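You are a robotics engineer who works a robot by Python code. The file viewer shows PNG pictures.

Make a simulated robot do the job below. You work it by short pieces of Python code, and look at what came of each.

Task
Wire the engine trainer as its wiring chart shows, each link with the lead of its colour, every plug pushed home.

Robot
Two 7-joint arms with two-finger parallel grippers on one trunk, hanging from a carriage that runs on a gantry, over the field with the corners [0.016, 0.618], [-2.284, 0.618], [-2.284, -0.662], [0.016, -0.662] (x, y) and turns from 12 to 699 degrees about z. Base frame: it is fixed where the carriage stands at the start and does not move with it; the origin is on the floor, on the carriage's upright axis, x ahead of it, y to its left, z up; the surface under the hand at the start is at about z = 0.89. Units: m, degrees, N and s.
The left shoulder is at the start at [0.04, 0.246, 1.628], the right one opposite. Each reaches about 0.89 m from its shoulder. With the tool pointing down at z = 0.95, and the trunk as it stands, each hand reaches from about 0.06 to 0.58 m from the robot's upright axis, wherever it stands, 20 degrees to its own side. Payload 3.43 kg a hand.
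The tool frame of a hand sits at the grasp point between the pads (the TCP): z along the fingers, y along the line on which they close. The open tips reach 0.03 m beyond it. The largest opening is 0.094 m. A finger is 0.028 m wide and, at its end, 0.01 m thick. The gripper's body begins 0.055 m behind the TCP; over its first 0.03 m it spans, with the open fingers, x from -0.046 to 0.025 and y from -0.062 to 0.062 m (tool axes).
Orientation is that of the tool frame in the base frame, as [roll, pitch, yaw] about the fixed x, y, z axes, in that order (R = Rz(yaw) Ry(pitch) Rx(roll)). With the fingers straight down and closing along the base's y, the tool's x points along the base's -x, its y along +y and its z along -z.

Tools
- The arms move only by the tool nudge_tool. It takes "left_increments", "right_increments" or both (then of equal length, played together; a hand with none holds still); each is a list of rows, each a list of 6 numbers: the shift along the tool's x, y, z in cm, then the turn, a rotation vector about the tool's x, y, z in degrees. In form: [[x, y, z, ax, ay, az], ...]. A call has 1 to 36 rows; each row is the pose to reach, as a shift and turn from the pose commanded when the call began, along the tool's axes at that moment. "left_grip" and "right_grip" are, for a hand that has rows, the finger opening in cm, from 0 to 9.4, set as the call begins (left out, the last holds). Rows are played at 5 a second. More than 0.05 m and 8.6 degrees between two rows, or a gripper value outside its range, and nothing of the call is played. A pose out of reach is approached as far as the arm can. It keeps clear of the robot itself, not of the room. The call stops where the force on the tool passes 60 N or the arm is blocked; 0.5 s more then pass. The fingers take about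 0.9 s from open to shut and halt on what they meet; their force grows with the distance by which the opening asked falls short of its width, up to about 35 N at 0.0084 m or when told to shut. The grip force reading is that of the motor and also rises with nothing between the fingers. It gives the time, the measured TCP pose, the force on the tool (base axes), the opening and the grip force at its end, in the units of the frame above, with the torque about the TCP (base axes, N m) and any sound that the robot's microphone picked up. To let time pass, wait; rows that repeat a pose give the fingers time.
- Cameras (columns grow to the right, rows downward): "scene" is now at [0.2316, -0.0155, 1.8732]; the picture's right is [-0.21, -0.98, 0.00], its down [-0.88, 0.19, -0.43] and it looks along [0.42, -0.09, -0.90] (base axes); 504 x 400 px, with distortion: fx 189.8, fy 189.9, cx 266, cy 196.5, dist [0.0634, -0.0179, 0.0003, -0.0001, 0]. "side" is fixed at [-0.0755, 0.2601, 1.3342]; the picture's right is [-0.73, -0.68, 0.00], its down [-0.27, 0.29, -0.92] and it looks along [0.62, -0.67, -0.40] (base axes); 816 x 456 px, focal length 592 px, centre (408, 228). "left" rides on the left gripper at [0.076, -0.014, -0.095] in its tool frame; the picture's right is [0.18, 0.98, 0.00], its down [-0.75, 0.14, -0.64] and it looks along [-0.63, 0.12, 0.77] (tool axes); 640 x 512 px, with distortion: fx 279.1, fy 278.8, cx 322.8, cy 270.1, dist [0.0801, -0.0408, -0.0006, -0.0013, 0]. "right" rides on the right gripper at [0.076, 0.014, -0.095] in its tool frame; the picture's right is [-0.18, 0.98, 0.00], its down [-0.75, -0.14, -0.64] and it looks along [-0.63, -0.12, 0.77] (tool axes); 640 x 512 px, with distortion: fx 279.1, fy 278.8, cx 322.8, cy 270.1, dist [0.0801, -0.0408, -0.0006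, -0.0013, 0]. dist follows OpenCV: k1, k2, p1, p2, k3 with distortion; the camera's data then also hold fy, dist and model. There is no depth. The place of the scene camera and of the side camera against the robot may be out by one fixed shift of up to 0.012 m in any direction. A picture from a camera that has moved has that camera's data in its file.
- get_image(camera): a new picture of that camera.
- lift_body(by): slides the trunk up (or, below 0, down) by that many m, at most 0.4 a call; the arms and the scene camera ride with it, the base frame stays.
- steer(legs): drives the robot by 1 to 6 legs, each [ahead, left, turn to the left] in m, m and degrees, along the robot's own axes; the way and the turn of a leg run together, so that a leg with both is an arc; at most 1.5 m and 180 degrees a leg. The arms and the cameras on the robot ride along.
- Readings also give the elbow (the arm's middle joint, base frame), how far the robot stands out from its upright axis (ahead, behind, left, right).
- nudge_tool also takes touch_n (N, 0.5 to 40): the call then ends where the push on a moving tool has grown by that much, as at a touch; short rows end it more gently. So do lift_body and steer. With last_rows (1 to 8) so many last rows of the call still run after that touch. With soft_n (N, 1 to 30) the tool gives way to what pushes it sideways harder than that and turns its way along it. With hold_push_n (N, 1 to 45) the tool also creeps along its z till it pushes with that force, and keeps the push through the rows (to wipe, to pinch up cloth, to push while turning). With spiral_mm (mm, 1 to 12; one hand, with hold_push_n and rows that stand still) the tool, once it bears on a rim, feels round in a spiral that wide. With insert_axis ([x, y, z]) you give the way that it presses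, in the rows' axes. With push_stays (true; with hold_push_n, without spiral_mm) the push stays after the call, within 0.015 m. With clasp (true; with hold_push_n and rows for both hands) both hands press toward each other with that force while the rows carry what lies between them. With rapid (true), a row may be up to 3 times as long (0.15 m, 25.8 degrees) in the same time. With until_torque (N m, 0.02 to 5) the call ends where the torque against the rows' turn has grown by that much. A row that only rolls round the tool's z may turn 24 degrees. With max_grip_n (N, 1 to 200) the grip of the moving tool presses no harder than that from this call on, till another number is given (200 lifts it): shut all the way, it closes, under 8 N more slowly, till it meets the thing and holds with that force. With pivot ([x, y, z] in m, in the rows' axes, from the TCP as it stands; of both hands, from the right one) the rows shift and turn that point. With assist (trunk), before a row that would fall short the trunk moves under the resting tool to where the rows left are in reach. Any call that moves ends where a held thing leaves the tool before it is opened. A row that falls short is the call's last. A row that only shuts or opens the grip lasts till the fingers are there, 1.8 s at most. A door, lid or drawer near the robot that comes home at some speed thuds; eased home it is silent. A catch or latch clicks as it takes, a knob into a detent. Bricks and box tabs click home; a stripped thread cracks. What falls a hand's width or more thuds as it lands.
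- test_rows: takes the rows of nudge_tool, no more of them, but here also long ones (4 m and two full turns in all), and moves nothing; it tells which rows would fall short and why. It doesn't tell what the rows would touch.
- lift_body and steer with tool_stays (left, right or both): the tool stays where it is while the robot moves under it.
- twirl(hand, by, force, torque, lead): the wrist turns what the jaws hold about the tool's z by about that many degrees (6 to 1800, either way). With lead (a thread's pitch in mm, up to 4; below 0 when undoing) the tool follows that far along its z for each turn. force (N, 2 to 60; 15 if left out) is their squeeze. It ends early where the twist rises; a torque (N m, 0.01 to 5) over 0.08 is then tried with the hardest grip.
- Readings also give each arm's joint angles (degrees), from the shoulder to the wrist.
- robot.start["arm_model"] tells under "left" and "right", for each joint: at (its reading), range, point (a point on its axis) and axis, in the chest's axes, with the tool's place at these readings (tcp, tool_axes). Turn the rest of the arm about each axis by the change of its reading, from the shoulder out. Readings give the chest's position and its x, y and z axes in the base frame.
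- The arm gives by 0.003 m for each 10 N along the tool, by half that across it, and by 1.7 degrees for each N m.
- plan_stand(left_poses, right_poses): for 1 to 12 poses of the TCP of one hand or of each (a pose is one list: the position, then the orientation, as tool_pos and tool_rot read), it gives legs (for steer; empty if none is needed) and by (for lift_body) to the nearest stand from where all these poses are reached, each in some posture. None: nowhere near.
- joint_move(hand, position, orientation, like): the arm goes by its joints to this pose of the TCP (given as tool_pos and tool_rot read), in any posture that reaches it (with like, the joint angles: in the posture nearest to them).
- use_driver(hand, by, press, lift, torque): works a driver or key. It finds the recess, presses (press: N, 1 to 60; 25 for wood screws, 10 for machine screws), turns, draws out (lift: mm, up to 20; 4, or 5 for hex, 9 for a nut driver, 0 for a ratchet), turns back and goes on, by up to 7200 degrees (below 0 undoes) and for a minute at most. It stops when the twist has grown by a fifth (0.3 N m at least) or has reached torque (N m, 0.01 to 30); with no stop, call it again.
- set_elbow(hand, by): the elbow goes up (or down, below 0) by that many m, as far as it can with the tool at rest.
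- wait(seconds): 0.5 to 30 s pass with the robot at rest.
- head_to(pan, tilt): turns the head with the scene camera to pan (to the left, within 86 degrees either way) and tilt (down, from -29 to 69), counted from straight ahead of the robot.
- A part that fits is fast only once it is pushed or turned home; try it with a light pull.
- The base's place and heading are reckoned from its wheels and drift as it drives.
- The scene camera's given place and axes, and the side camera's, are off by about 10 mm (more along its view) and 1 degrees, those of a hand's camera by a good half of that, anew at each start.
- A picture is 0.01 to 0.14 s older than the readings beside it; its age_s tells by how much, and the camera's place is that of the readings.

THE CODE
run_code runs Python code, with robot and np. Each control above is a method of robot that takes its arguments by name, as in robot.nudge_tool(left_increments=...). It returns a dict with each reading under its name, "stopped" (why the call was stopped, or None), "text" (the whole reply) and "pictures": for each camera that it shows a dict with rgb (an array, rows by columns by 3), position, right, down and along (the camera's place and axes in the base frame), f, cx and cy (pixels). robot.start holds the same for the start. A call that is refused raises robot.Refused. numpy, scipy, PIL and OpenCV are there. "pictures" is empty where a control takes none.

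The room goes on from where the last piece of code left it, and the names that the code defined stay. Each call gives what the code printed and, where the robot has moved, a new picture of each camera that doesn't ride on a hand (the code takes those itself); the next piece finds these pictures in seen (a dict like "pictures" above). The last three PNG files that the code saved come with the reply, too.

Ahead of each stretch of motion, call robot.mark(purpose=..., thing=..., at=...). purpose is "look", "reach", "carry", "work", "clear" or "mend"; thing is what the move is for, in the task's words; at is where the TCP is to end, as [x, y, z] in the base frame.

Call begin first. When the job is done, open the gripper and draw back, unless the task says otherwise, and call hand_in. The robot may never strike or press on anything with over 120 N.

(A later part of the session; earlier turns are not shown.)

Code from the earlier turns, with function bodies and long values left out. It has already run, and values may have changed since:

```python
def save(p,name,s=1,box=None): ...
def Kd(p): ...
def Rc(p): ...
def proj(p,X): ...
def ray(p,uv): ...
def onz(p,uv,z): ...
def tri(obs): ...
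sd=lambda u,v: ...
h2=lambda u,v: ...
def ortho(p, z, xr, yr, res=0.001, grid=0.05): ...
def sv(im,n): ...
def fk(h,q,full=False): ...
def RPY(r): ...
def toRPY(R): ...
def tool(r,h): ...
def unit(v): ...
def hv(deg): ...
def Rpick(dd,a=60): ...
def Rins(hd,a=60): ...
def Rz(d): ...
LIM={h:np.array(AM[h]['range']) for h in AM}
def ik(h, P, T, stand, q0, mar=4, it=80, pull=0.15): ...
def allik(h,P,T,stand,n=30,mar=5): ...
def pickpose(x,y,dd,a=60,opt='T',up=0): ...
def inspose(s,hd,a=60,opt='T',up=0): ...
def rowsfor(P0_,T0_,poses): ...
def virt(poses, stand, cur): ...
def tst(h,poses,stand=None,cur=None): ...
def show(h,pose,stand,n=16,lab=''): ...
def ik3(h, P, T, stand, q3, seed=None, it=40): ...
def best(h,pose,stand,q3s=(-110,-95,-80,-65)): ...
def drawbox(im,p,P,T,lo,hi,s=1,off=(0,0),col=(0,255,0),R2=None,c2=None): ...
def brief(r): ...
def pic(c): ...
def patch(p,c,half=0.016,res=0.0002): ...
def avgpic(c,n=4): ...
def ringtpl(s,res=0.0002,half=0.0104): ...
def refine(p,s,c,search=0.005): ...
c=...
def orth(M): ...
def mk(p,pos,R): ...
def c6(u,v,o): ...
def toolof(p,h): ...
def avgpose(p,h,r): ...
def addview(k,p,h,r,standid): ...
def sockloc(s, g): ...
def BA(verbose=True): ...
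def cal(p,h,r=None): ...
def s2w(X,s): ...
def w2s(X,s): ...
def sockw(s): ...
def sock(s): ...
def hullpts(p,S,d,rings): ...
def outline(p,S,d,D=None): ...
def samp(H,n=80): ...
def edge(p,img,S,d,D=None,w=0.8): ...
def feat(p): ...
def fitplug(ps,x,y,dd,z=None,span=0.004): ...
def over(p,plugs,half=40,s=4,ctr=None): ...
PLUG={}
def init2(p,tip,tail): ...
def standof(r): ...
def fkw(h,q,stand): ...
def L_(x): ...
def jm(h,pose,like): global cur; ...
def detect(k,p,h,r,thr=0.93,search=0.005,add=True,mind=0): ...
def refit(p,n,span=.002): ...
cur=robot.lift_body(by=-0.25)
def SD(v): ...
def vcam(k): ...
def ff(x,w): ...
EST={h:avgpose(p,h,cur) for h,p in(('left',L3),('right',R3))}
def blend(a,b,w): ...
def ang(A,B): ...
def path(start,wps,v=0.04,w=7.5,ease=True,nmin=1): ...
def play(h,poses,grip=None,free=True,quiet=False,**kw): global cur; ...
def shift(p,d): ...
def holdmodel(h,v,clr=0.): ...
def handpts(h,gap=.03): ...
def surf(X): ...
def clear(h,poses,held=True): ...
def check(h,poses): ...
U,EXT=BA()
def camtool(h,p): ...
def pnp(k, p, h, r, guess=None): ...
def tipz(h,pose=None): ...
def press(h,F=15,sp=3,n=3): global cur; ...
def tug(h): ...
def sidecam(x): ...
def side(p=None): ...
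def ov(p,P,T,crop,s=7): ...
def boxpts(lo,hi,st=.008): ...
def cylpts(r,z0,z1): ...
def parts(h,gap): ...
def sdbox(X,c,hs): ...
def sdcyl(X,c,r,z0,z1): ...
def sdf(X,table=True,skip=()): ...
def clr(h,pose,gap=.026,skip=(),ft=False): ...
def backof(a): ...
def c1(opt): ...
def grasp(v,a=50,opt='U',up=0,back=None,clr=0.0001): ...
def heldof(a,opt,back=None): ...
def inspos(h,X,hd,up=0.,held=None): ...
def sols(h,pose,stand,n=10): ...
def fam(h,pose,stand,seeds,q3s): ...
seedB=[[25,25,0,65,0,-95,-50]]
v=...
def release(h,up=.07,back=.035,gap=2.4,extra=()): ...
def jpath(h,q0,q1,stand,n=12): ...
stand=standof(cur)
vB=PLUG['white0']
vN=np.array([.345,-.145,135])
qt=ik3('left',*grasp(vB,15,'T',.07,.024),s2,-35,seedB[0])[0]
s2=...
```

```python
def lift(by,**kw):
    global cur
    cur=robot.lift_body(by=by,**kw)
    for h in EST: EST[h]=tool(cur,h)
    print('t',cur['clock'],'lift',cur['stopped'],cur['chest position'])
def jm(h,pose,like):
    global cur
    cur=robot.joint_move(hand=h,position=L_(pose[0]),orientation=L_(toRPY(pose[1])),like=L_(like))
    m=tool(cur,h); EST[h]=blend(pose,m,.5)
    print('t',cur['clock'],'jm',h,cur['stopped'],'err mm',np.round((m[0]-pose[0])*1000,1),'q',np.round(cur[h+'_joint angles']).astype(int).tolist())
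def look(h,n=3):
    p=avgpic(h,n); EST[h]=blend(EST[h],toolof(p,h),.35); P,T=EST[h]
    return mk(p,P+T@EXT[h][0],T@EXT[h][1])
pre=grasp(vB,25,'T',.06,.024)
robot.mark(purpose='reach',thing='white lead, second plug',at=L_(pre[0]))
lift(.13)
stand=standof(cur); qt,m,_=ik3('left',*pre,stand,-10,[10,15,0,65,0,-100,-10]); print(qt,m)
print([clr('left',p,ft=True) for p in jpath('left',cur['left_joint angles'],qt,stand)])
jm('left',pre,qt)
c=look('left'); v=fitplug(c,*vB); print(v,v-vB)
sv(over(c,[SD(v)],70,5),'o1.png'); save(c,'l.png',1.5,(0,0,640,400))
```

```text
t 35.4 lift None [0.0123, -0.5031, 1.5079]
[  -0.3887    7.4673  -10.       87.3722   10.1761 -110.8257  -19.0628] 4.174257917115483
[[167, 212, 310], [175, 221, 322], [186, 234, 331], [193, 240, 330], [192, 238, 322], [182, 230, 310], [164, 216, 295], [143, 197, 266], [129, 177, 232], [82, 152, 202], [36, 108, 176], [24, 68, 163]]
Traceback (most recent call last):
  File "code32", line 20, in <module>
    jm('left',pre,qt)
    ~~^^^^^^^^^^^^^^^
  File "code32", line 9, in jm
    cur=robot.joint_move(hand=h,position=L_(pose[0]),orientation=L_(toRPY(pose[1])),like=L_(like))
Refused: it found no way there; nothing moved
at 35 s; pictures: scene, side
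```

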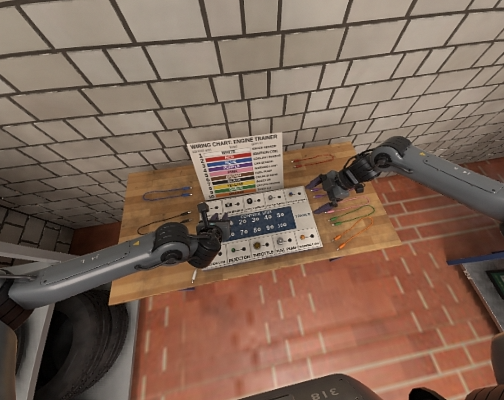

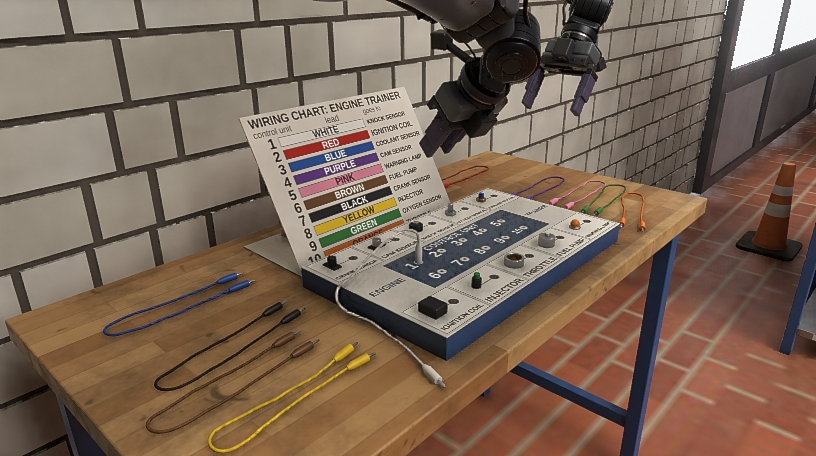

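```python
def ps(h,poses,stand=None):
    if stand is not None: poses=virt(poses,stand,cur)
    r=robot.plan_stand(**{h+'_poses':[L_([*P,*toRPY(T)]) for P,T in poses]}); return r['text'].replace('\n',' | ')
for lab,g in(('pre25',grasp(vB,25,'T',.06,.024)),('pre10',grasp(vB,10,'T',.06,.024)),('pre0',grasp(vB,0,'T',.06,.024)),('grip25',grasp(vB,25,'T',0,.024)),('grip15',grasp(vB,15,'T',0,.024)),('new25',grasp(vN,25,'T',0,.024)),('new50',grasp(vN,50,'T')),('out110',grasp((.38,-.09,110),50,'T')),('out100',grasp((.45,-.06,100),50,'T'))):
    print(lab,ps('left',[g]),'||',check('left',[g]))
```

```text
pre25 legs: [] | by: 0.0 || every row is in reach
pre10 legs: [] | by: 0.0 || every row is in reach
pre0 legs: [] | by: 0.0 || every row is in reach
grip25 legs: [] | by: -0.1 || every row is in reach
grip15 legs: [] | by: 0.0 || every row is in reach
new25 legs: [] | by: -0.1 || every row is in reach
new50 legs: [] | by: -0.2 || every row is in reach
out110 legs: [] | by: -0.1 || every row is in reach
out100 legs: [] | by: -0.2 || every row is in reach
at 35 s; pictures: scene, side
```

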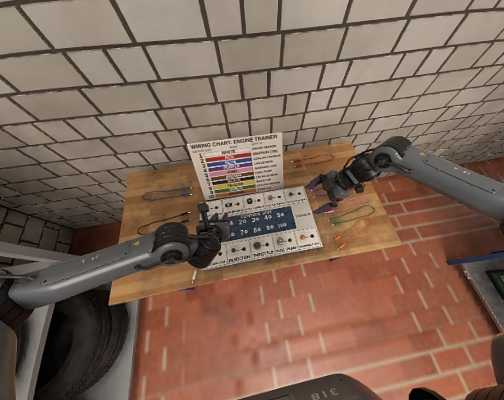

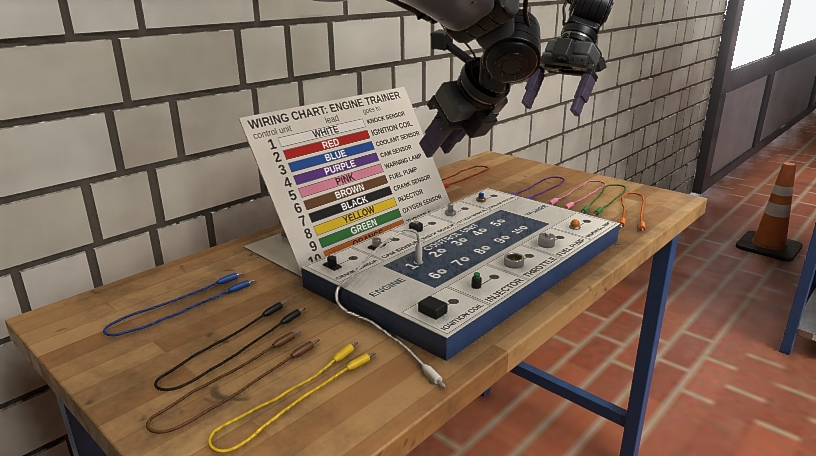

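```python
pre=grasp(vB,25,'T',.06,.024)
m1=blend(EST['left'],pre,.6); m1=(m1[0]+[0,0.02,.04],m1[1])
poses=path(EST['left'],[m1,pre],v=.04,w=8)
print(len(poses),ang(EST['left'][1],pre[1]),np.min([clr('left',p,ft=True) for p in poses],0))
chain=[m1,pre,grasp(vB,25,'T',0,.024),grasp(vN,25,'T',0,.024),grasp(vN,50,'T'),grasp(vN,50,'T',.1)]
t=check('left',chain); print(t); t2=check('left',poses); print(t2)
if t==t2=='every row is in reach':
    play('left',poses); print(cur['chest position'],cur['left_elbow'])
    c=look('left'); v=fitplug(c,*vB); print(v,v-vB)
    sv(over(c,[SD(v)],70,5),'o1.png'); save(c,'l.png',1.5,(0,0,640,400))
```

```text
24 172.8427951968446 [ 24  68 163]
left hand would fall short: row 5 (row 5: joint 3 at its end (1 is at the shoulder); short by 0.002 m and 4.0 degrees; another posture of the arm reaches the last pose; with assist the robot looks for a place from which the rows are in reach)
every row is in reach
at 35 s; pictures: scene, side
```

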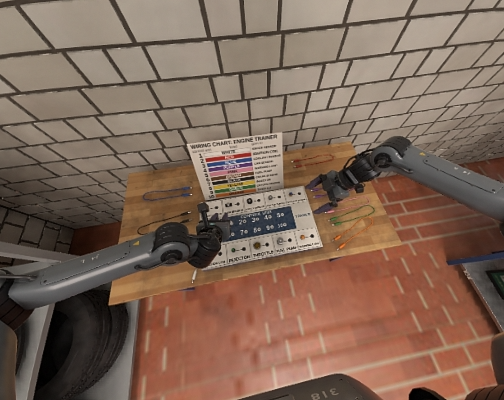

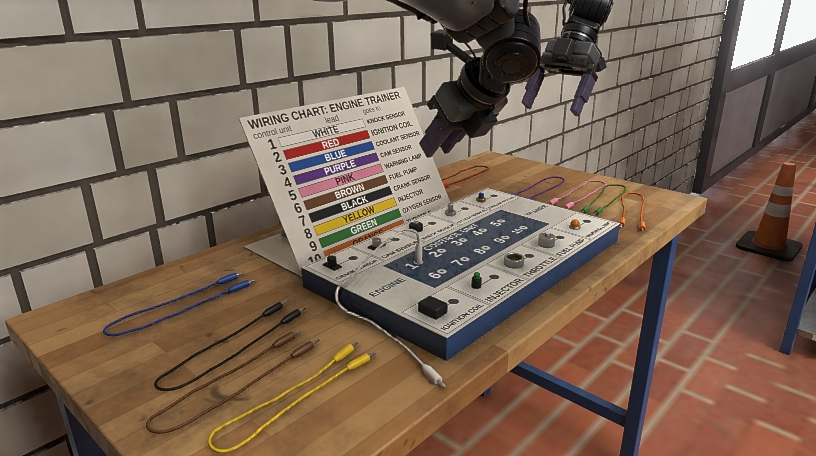

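```python
def short(t):
    if t.startswith('every'): return 'OK'
    return t.replace('hand would fall short: ','').split(';')[0][:110]+';'+t.split(';')[1][:32]
hT=heldof(50,'T')
for vN_ in[(.345,-.145,135),(.34,-.17,150),(.34,-.185,165),(.34,-.2,180),(.36,-.12,125),(.38,-.09,110),(.335,-.2,-165)]:
    ch=[m1,pre,grasp(vB,25,'T',0,.024),grasp(vN_,25,'T',0,.024),grasp(vN_,50,'T'),grasp(vN_,50,'T',.1)]
    tg=inspos('left',sock('knock'),175,.06,hT); ch+=[blend(ch[-1],tg,.5),tg,inspos('left',sock('knock'),175,0,hT)]
    print(vN_,clr('left',ch[4]),short(check('left',ch)))
```

```text
(0.345, -0.145, 135) [47, 23, 98] left row 5, 8, 9 (row 5: joint 3 at its end (1 is at the shoulder); short by 0.002 m and 4.0 degree
(0.34, -0.17, 150) [36, 20, 96] left row 5, 6, 8, 9 (row 5: joint 3 at its end (1 is at the shoulder); short by 0.004 m and 8.0 degree
(0.34, -0.185, 165) [38, 23, 104] left row 5, 6, 8, 9 (row 5: joint 3 at its end (1 is at the shoulder); short by 0.005 m and 13.0 degre
(0.34, -0.2, 180) [42, 31, 106] left row 4, 5, 6, 7, 8, 9 (row 4: joint 3, 7 at its end (1 is at the shoulder); short by 0.007 m and 52.0 degre
(0.36, -0.12, 125) [65, 32, 107] left row 8, 9 (row 8: joint 3, 7 at its end (1 is at the shoulder); short by 0.013 m and 17.0 degre
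(0.38, -0.09, 110) [91, 33, 120] left row 8, 9 (row 8: joint 3, 7 at its end (1 is at the shoulder); short by 0.014 m and 17.0 degre
(0.335, -0.2, -165) [49, 33, 116] left row 4, 5, 6, 7, 8, 9 (row 4: joint 3, 7 at its end (1 is at the shoulder); short by 0.006 m and 37.0 degre
at 35 s; pictures: scene, side
```

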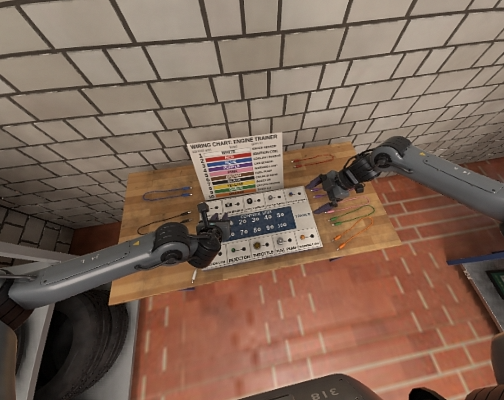

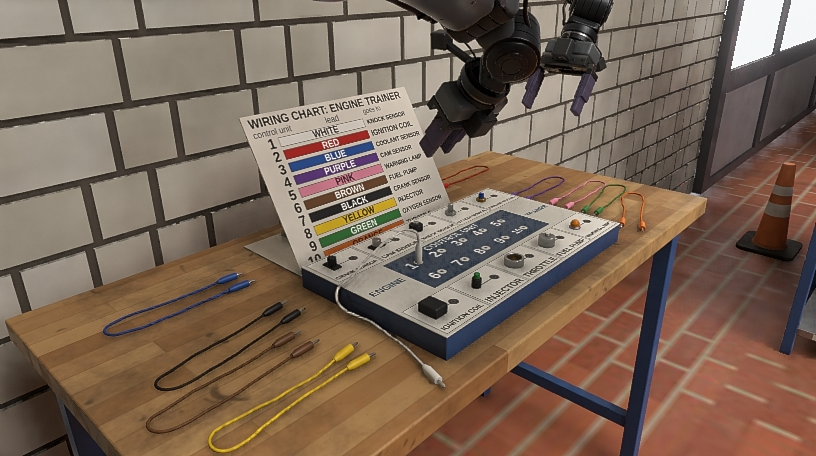

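```python
hU=heldof(50,'U')
pre=grasp(vB,25,'U',.05,.024); print(clr('left',pre),clr('left',grasp(vB,25,'U',0,.024),.022))
for vN_ in[(.345,-.145,135),(.35,-.12,130),(.36,-.10,120),(.37,-.08,115),(.38,-.07,110)]:
    ch=[pre,grasp(vB,25,'U',0,.024),grasp(vN_,25,'U',0,.024),grasp(vN_,50,'U'),grasp(vN_,50,'U',.1)]
    tg=inspos('left',sock('knock'),175,.06,hU); ch+=[blend(ch[-1],tg,.5),tg,inspos('left',sock('knock'),175,0,hU)]
    print(vN_,'tail to socket',round(np.linalg.norm(np.array([*vN_[:2],0])-.036*hv(vN_[2])-sock('1')*[1,1,0]),3),clr('left',ch[3]),short(check('left',ch)))
    for q3 in(-120,-132,-144): print('      ',np.round(ik3('left',*ch[3],standof(cur),q3,[70,20,0,55,-70,0,-90])[0]),end='')
    print()
```

```text
[17, 59, 77] [5, 10, 35]
(0.345, -0.145, 135) tail to socket 0.299 [47, 28, -2] left row 5, 6, 7 (row 5: joint 5, 6 at its end (1 is at the shoulder); short by 0.068 m and 0.0 degree
       [  49.    1. -120.   15.  -88.   -3. -108.]       [  53.    3. -132.   27.  -85.    9. -100.]       [  46.   -6. -144.    5.  -86.   22. -109.]
(0.35, -0.12, 130) tail to socket 0.317 [68, 43, 12] left row 5, 6 (row 5: joint 6, 7 at its end (1 is at the shoulder); short by 0.062 m and 0.0 degree
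       [  49.    2. -120.   15.  -86.   -7. -113.]       [  50.    2. -132.   19.  -84.    5. -108.]       [  48.   -3. -144.   11.  -83.   18. -109.]
(0.36, -0.1, 120) tail to socket 0.329 [83, 41, 13] OK
       [  46.   -0. -120.    8.  -81.  -14. -123.]       [  47.   -1. -132.   11.  -81.   -2. -118.]       [  47.   -2. -144.   14.  -80.    9. -114.]
(0.37, -0.08, 115) tail to socket 0.342 [102, 46, 18] OK
       [  48.    5. -120.   18.  -80.  -18. -123.]       [  50.    4. -132.   21.  -79.   -7. -117.]       [  52.    3. -144.   26.  -77.    4. -111.]
(0.38, -0.07, 110) tail to socket 0.347 [111, 46, 18] OK
       [  50.    9. -120.   26.  -79.  -22. -122.]       [  52.    7. -132.   28.  -77.  -11. -117.]       [  54.    5. -144.   32.  -75.   -1. -111.]
at 35 s; pictures: scene, side
```

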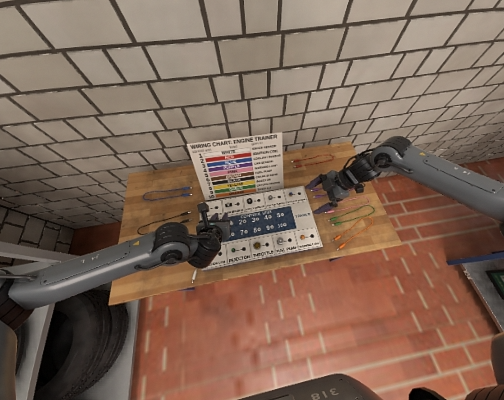

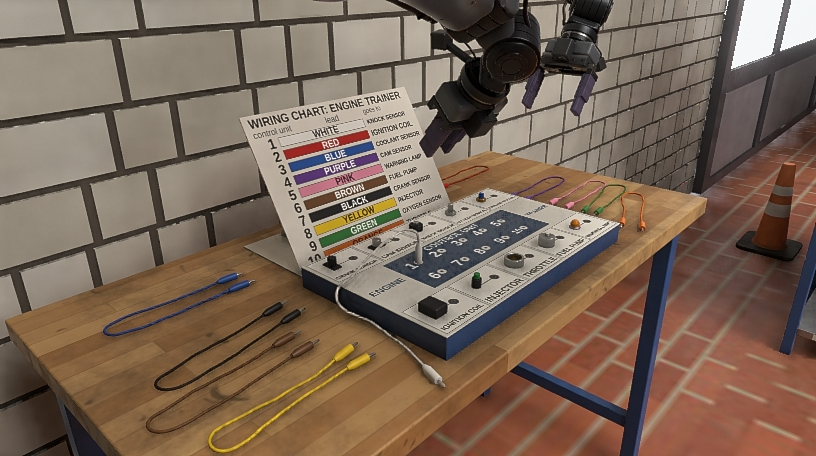

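```python
robot.mark(purpose='reach',thing='white lead, second plug',at=L_(grasp(vB,25,'U',0,.024)[0]))
m1=blend(EST['left'],pre,.6); m1=(m1[0]+[0,0.015,.025],m1[1])
poses=path(EST['left'],[m1,pre],v=.04,w=7.5)
print(len(poses),np.min([clr('left',p,ft=True) for p in poses],0)); t=check('left',poses); print(t)
if t.startswith('every'):
    play('left',poses,grip=2.2); print(cur['chest position'],cur['left_elbow'])
    c=look('left'); cS=side(); v=fitplug([c,cS],*vB); print(v,v-vB)
    sv(np.hstack([over(c,[SD(v)],60,5),over(cS,[SD(v)],30,10)]),'o1.png'); save(c,'l.png',1.5,(0,0,640,400))
```

```text
11 [17 59 77]
every row is in reach
t 38.1 left n 11 stop: None err mm [ 0.1  1.1 -0.9] deg 0.1 F [0.1, 0.0, 0.3] gap 0.0219 0.1 q [61, 31, -108, 74, -74, -4, -62] []
[0.0124, -0.503, 1.508] [0.3096, -0.1077, 1.3522]
[  0.3344  -0.2276 164.1981] [-0.0003  0.0004  1.2959]
at 38 s; pictures: scene, side, o1.png, l.png
```

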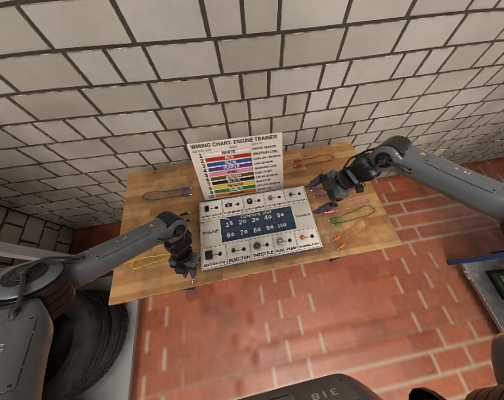

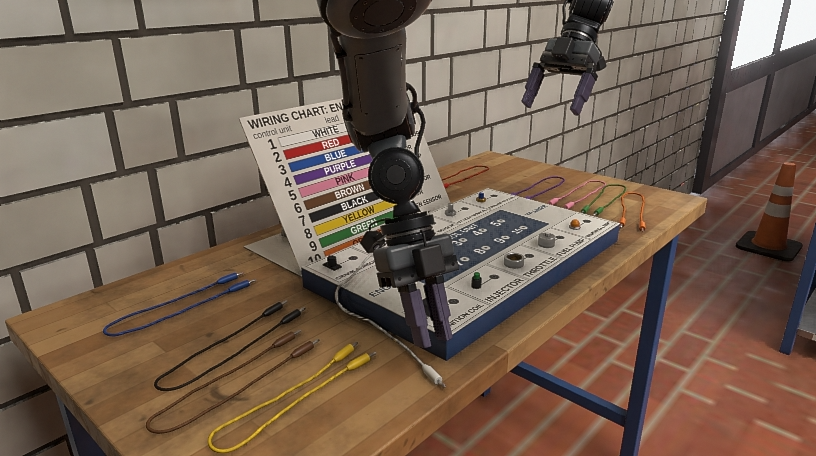

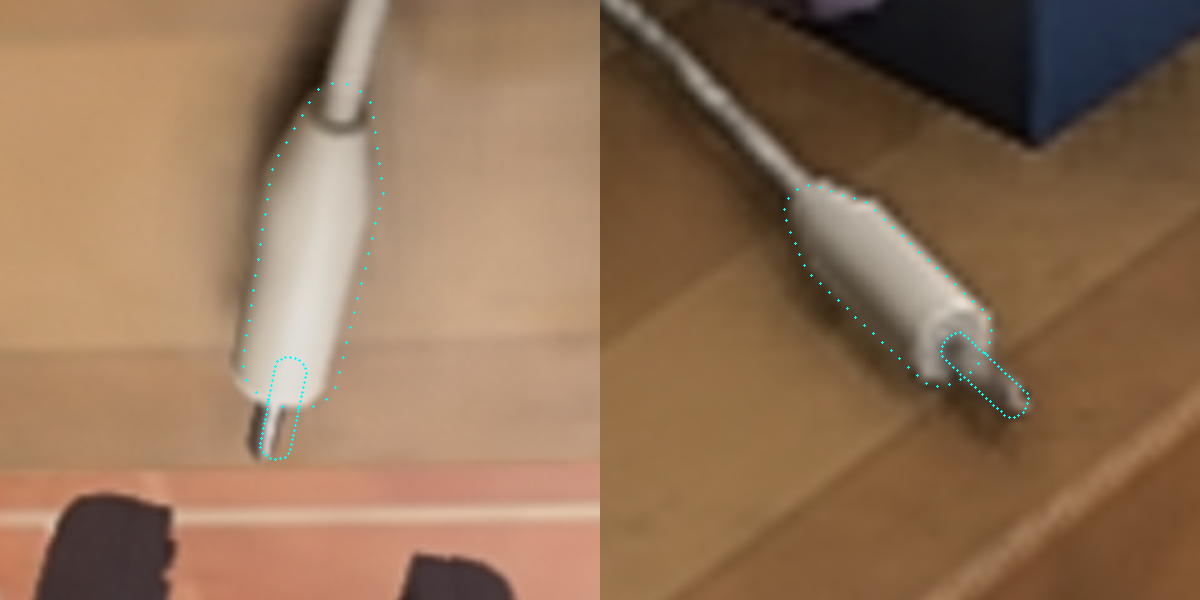

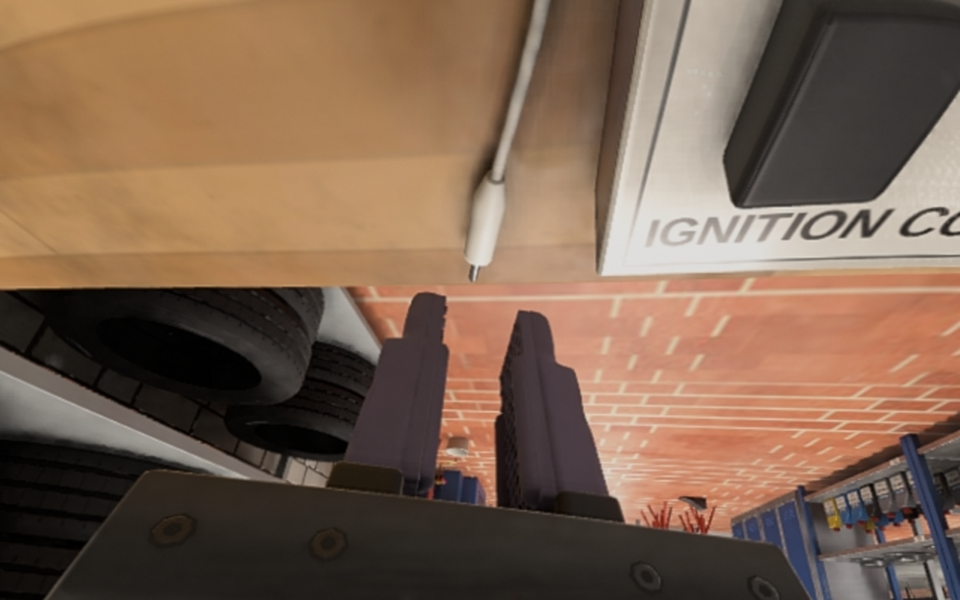

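```python
v=fitplug(c,*v,span=.002); print(v)
def descend(h,g,gap=None):
    poses=path(EST[h],[shift(g,[0,0,.003])],v=.012,ease=False)+[shift(g,[0,0,z]) for z in(.0012,0,-.0006)]
    play(h,poses,grip=gap,touch_n=3)
    m=tool(cur,h); P=(m[0]+g[0])/2
    if cur['stopped'] and abs(m[0][2]-g[0][2])<.002: P[2]=g[0][2]
    EST[h]=(P if abs(m[0][2]-g[0][2])<.002 else m[0],blend(g,m,.5)[1])
    return (m[0][2]-g[0][2])*1000
def shut(h):
    e=EST[h]; play(h,[shift(e,[0,0,.0002])],grip=0); EST[h]=shift(e,[0,0,.0002])
bk=backof(47)
g=grasp(v,25,'U',0,bk); print(clr('left',g,.022))
print(descend('left',g)); shut('left')
vN=np.array([.378,-.075,111]); gN=grasp(vN,25,'U',0.0006,bk)
m1=shift(blend(EST['left'],gN,.1),[0,0,.022]); m2=shift(blend(EST['left'],gN,.55),[0,0,.04]); m3=shift(blend(EST['left'],gN,.97),[0,0,.012])
poses=path(EST['left'],[m1,m2,m3,gN],v=.03); t=check('left',poses+[grasp(vN,47,'U',0,bk)]); print(t,np.min([clr('left',p,.01) for p in poses],0))
if t.startswith('every') and .008<cur['left_finger_gap']<.012:
    robot.mark(purpose='carry',thing='white lead, second plug, out from beside the trainer',at=L_(gN[0]))
    play('left',poses)
    c=look('left'); save(c,'l.png',1.5,(0,0,640,400)); save(side(),'s.png',3,(200,170,520,440))
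```

```text
[  0.3344  -0.2259 162.426 ]
[7, 11, 35]
t 40.8 left n 7 stop: None err mm [-1.  -1.1  2.4] deg 0.2 F [-0.3, -0.4, -0.5] gap 0.0219 0.2 q [57, 26, -110, 63, -69, -3, -67] []
1.8289432389825278
t 41.5 left n 1 stop: None err mm [-0.5 -0.7  0.7] deg 0.1 F [0.3, -0.4, -0.4] gap 0.0098 34.6 q [57, 26, -110, 63, -69, -3, -67] []
every row is in reach [19 23 47]
t 43.8 left n 9 stop: None err mm [0.  0.2 1. ] deg 0.4 F [0.5, -0.2, -0.3] gap 0.0098 35.1 q [63, 34, -124, 69, -59, -18, -116] []
at 44 s; pictures: scene, side, l.png, s.png
```

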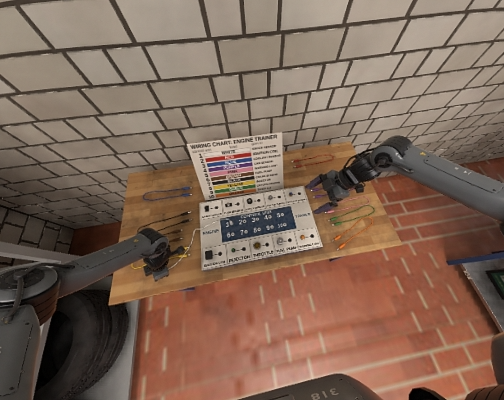

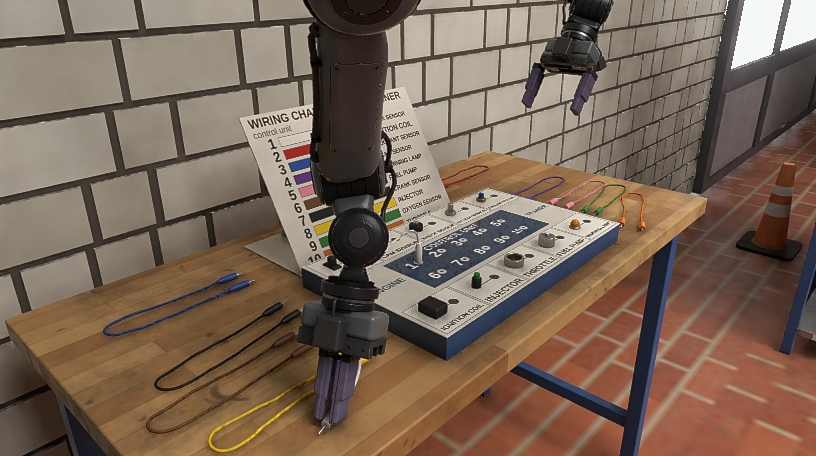

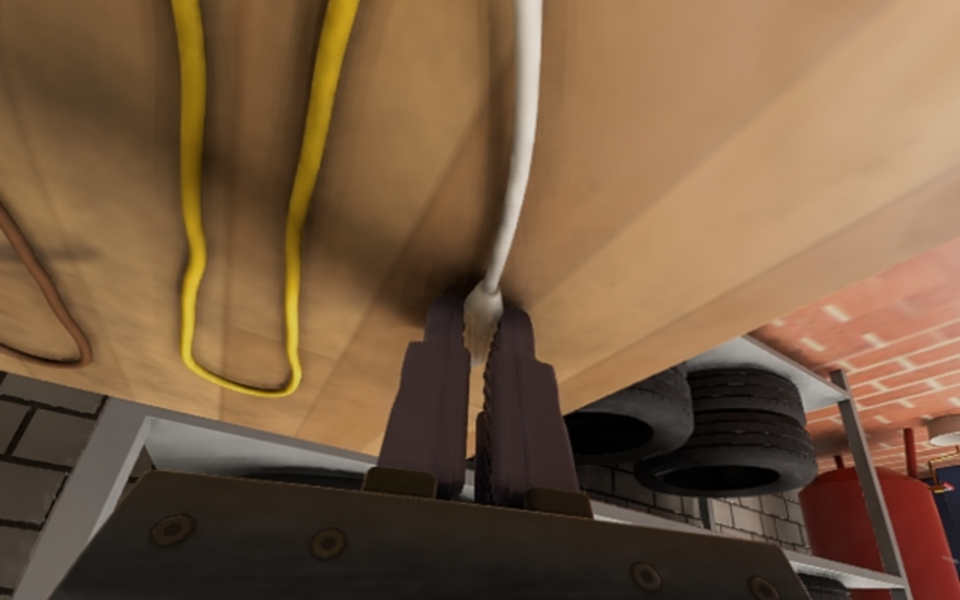

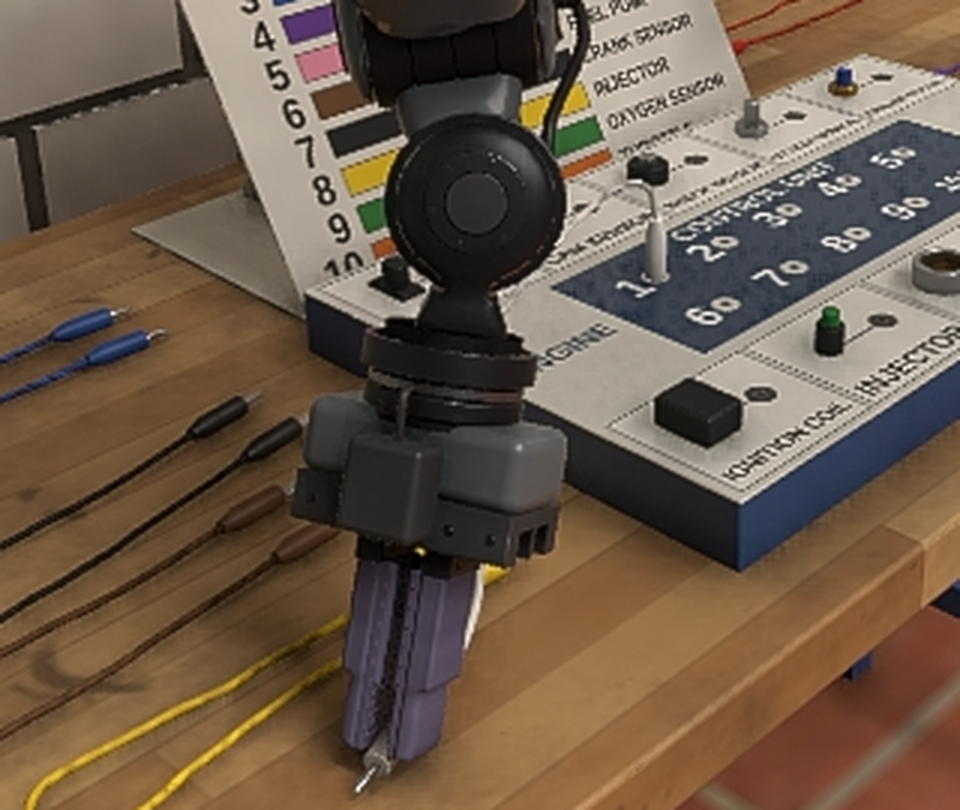

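```python
g47=grasp(vN,47,'U',0.0006,bk)
robot.mark(purpose='reach',thing='white lead, second plug, tilted grip',at=L_(g47[0]))
poses=[EST['left']]*2+[grasp(vN,a,'U',0.0008,bk) for a in(27,31,35,39,43,46)]+[g47]
play('left',poses,grip=1.6,touch_n=4)
c=look('left'); cS=side(); v=fitplug([cS],*vN); print(v,v-vN)
sv(np.hstack([over(c,[SD(vN)],50,6),over(cS,[SD(v)],30,10)]),'o1.png'); save(c,'l.png',1.5,(0,0,640,400))
```

```text
t 46.3 left n 9 stop: None err mm [ 0.8 -0.5  0.2] deg 0.3 F [0.2, -0.1, -0.5] gap 0.0161 0.1 q [54, 11, -129, 36, -77, -13, -114] []
[  0.3897  -0.1    129.5447] [ 0.0117 -0.025  18.5447]
at 46 s; pictures: scene, side, o1.png, l.png
```

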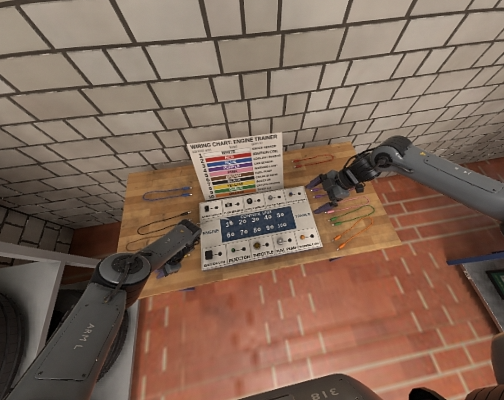

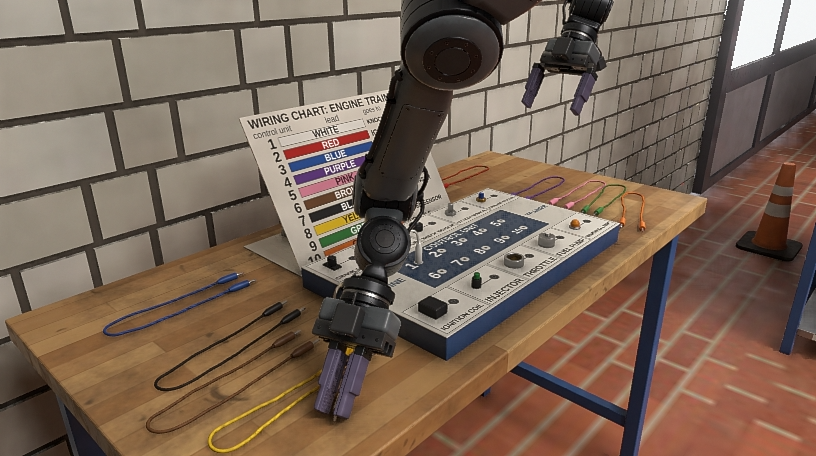

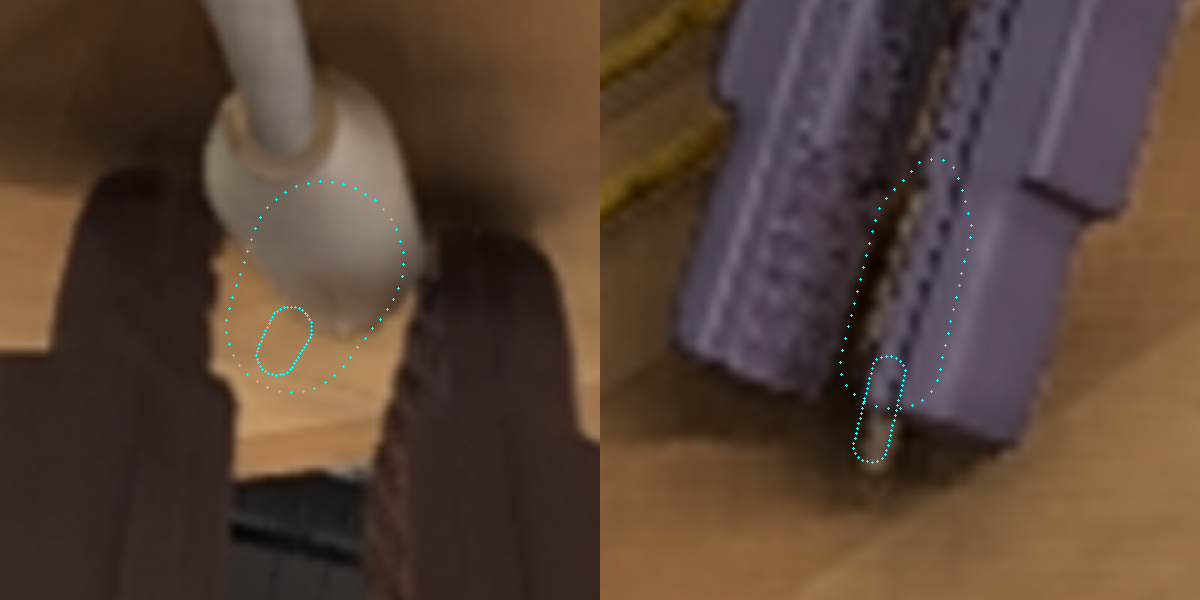

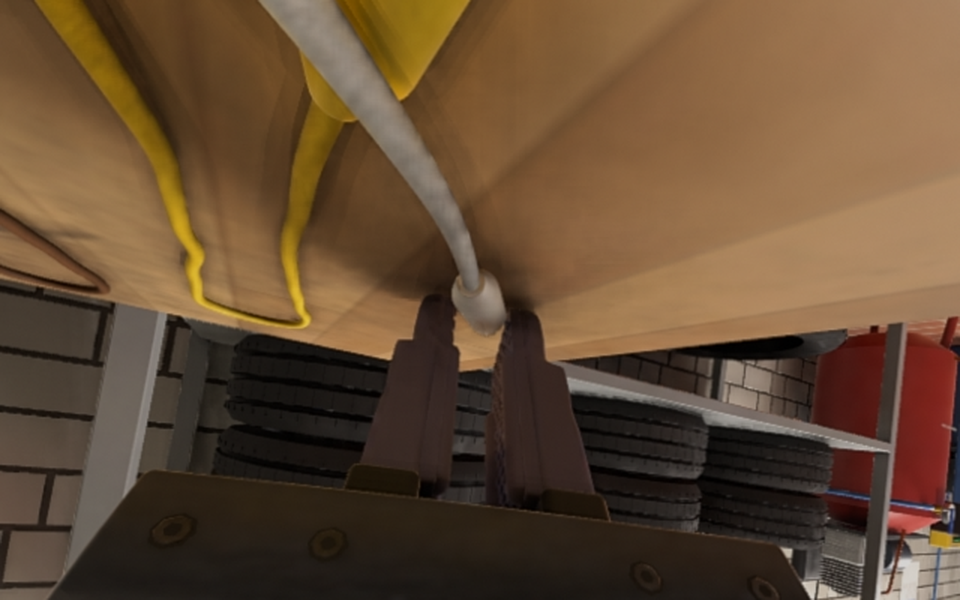

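```python
v1=fitplug([c],*v,span=.004); v2=fitplug([c,cS],*v,span=.003); print(v1,v2)
sv(np.hstack([over(c,[SD(v1)],50,5),over(c,[SD(v2)],50,5),over(cS,[SD(v2)],25,10)]),'o1.png')
g=grasp(v2,47,'U',0,bk); print(clr('left',g)); print(short(check('left',[g,shift(g,[0,0,.08])])))
for dz in(0,-.04,-.08,-.12):
    s2=np.array(standof(cur))+[0,0,dz,0]
    print(dz,[(np.round(x[0]).astype(int).tolist(),int(x[1])) for x in [ik3('left',*g,s2,q3,[70,20,0,55,-70,0,-90]) for q3 in(-132,-142)]])
```

```text
[  0.3843  -0.0984 126.8294] [  0.3848  -0.0986 126.0416]
[89, 49, 25]
left row 2 (row 2: joint 6, 7 at its end (1 is at the shoulder); short by 0.019 m and 0.0 degree
0 [([51, 2, -132, 15, -81, 4, -115], -99), ([56, 5, -142, 29, -77, 12, -105], -99)]
-0.04 [([57, 6, -132, 28, -84, 3, -110], 0), ([60, 5, -142, 33, -80, 12, -105], 4)]
-0.08 [([66, 14, -132, 48, -86, 2, -101], -1), ([70, 11, -142, 52, -80, 11, -97], 3)]
-0.12 [([73, 18, -132, 61, -88, 3, -96], -3), ([77, 15, -142, 63, -82, 11, -93], 2)]
at 46 s; pictures: scene, side, o1.png
```

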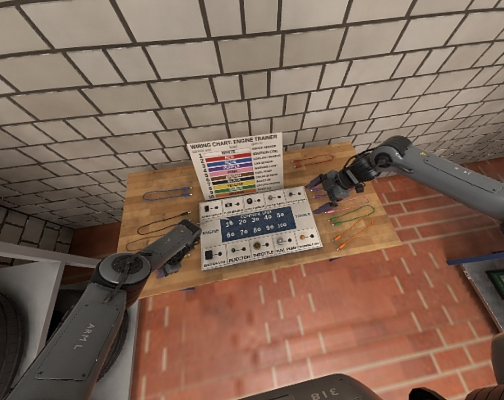

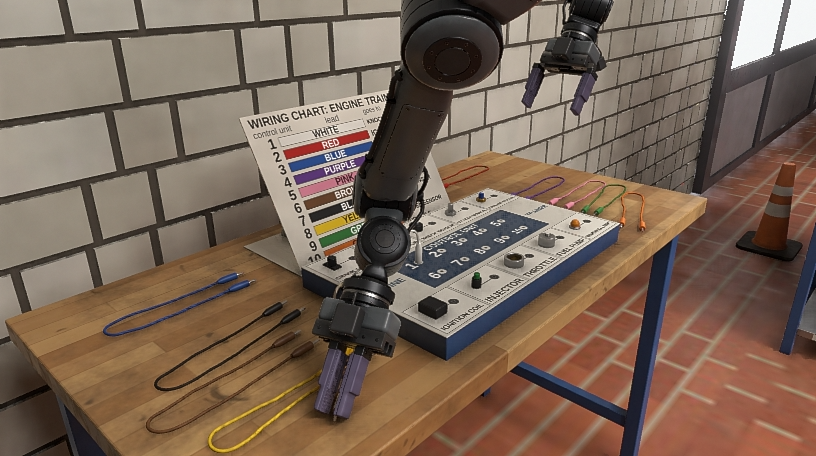

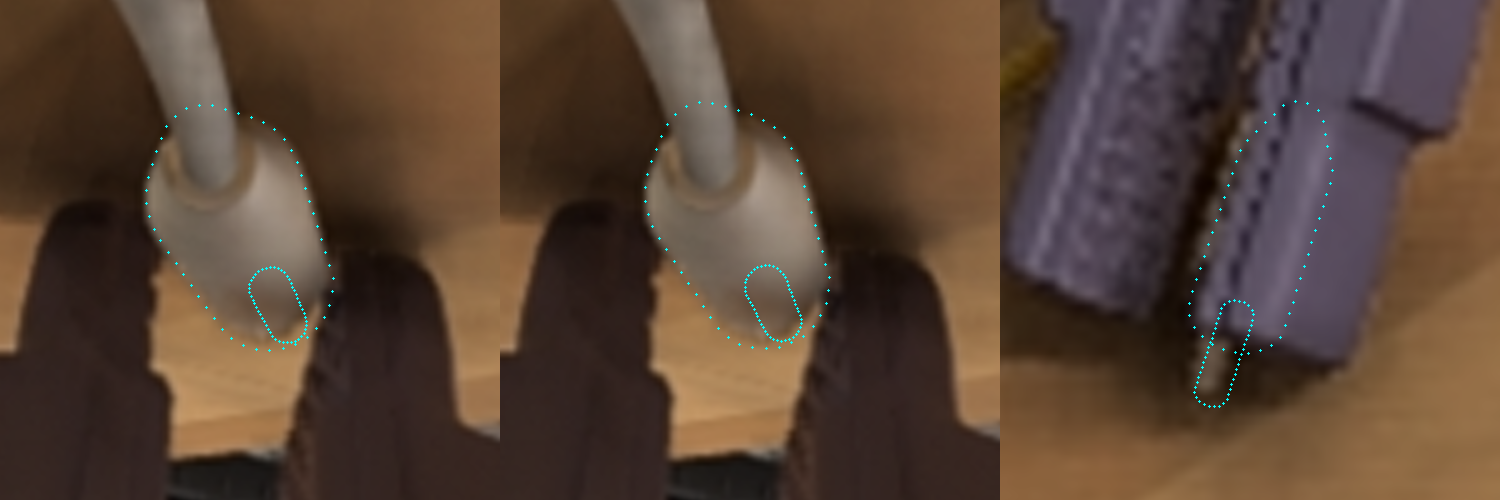

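```python
v=np.array([.3853,-.0995,125.]); aB=45; bk=backof(aB)
g=grasp(v,aB,'U',0.0003,bk); print(clr('left',g),[(np.round(x[0]).astype(int).tolist(),int(x[1])) for x in [ik3('left',*g,np.array(standof(cur))+[0,0,-.03,0],q3,[70,20,0,55,-70,0,-90]) for q3 in(-132,-142)]])
poses=path(EST['left'],[shift(blend(EST['left'],g,.5),[0,0,.0015]),g],v=.008,w=3); t=check('left',poses); print(short(t))
if t.startswith('every'):
    robot.mark(purpose='mend',thing='white lead, second plug, slid back on the bench',at=L_(g[0]))
    play('left',poses,grip=2.1,touch_n=4)
    c=look('left'); cS=side(); v1=fitplug([c],*v,span=.004); print(v1)
    sv(np.hstack([over(c,[SD(v)],50,5),over(c,[SD(v1)],50,5),over(cS,[SD(v1)],25,10)]),'o1.png')
```

```text
[89, 52, 24] [([58, 8, -132, 32, -81, 2, -108], 3), ([61, 7, -142, 36, -77, 11, -103], 5)]
OK
t 49.8 left n 7 stop: None err mm [ 0.5  0.2 -0. ] deg 0.2 F [-0.4, -1.3, 0.3] gap 0.021 0.0 q [40, 13, -50, 19, -70, -73, -148] []
[  0.3855  -0.0913 126.0984]
at 50 s; pictures: scene, side, o1.png
```

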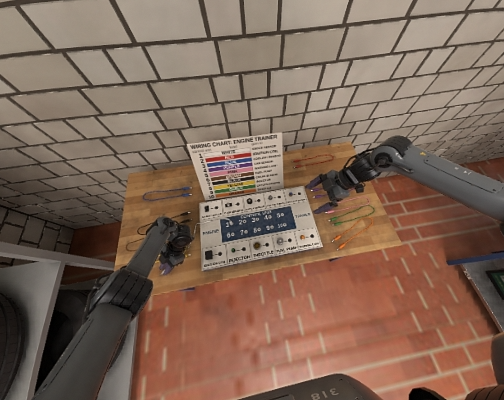

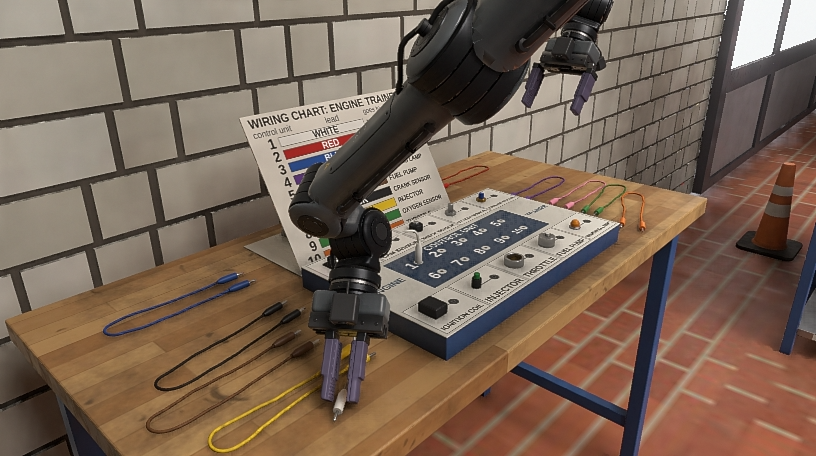

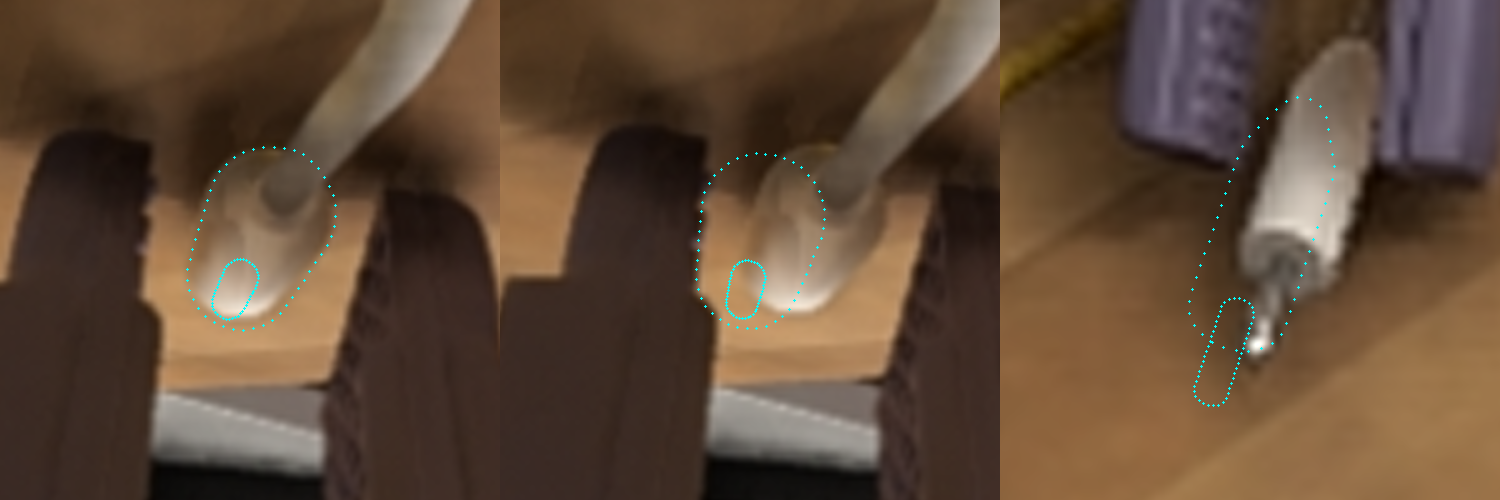

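```python
v1=fitplug([cS],*v,span=.002); print(v1,v1-v)
sv(np.hstack([over(cS,[SD(v)],25,10),over(cS,[SD(v1)],25,10),over(c,[SD(v1)],50,5)]),'o1.png')
print(cur['chest position'],cur['left_elbow'])
hB=heldof(aB,'U',bk)
for hd in(165,175):
    tg=inspos('left',sock('knock'),hd,.04,hB); e=EST['left']
    w0=blend(e,tg,.08); w0=(e[0]+[0,0,.04],w0[1]); m=shift(blend(e,tg,.55),[0,0,.09])
    print(hd,clr('left',inspos('left',sock('knock'),hd,0,hB),.022),short(check('left',path(e,[w0,m,tg])+[inspos('left',sock('knock'),hd,0,hB)])))
```

```text
[  0.3891  -0.1027 125.9766] [ 0.0038 -0.0032  0.9766]
[0.0124, -0.5031, 1.508] [0.286, -0.2028, 1.2639]
165 [2, 44, 130] OK
175 [2, 44, 131] OK
at 50 s; pictures: scene, side, o1.png
```

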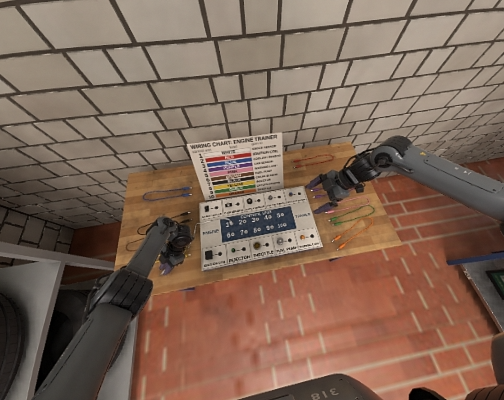

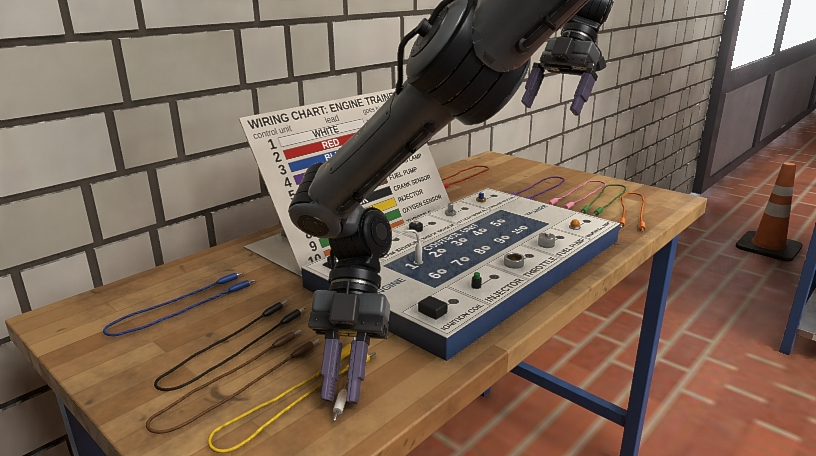

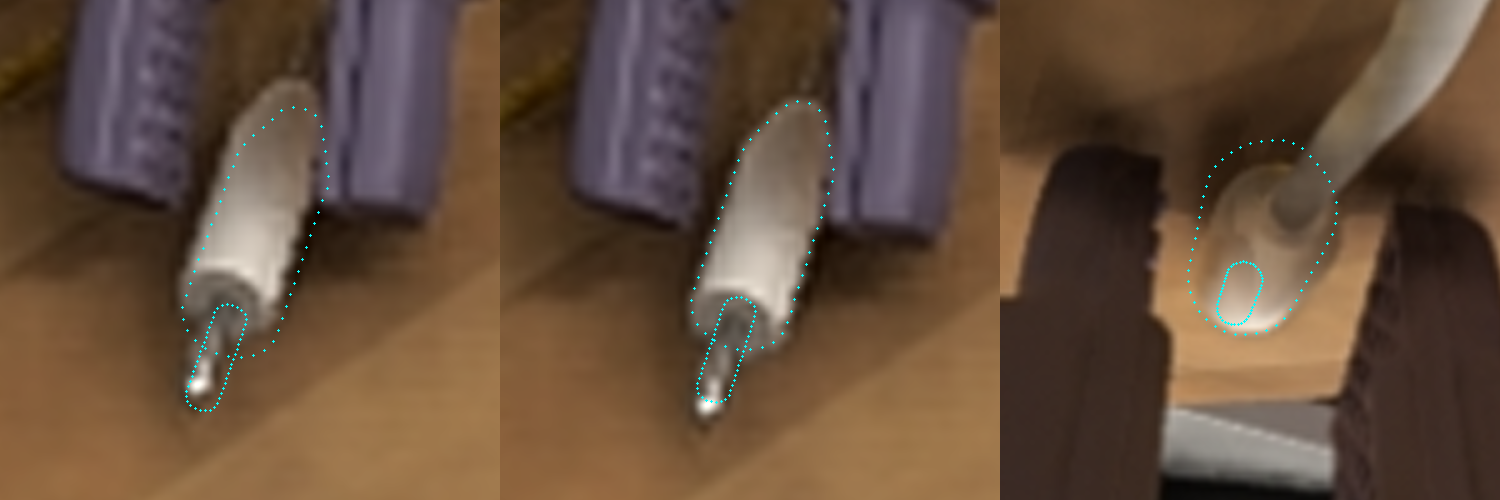

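```python
def fingov(p,pose,gap,ctr,half,s,plugs=()):
    im=over(p,list(plugs),half,s,ctr); o=np.round(proj(p,ctr)[0]).astype(int)-half
    for sg in(-1,1): drawbox(im,p,*pose,(-.0135,sg*(gap/2),0),(.0135,sg*(gap/2+.01),.0297),s,o)
    return im
ctr=np.array([.39,-.105,.86])
sv(np.hstack([fingov(cS,EST['left'],.021,ctr,30,10,[SD(v)]),fingov(c,EST['left'],.021,ctr,60,5,[SD(v)])]),'o1.png')
print(EST['left'][0],tool(cur,'left')[0],toolof(avgpic('left',1),'left')[0])
```

```text
[ 0.4051 -0.1268  0.8809] [ 0.4052 -0.127   0.8809] [ 0.4054 -0.1263  0.881 ]
at 50 s; pictures: o1.png
```

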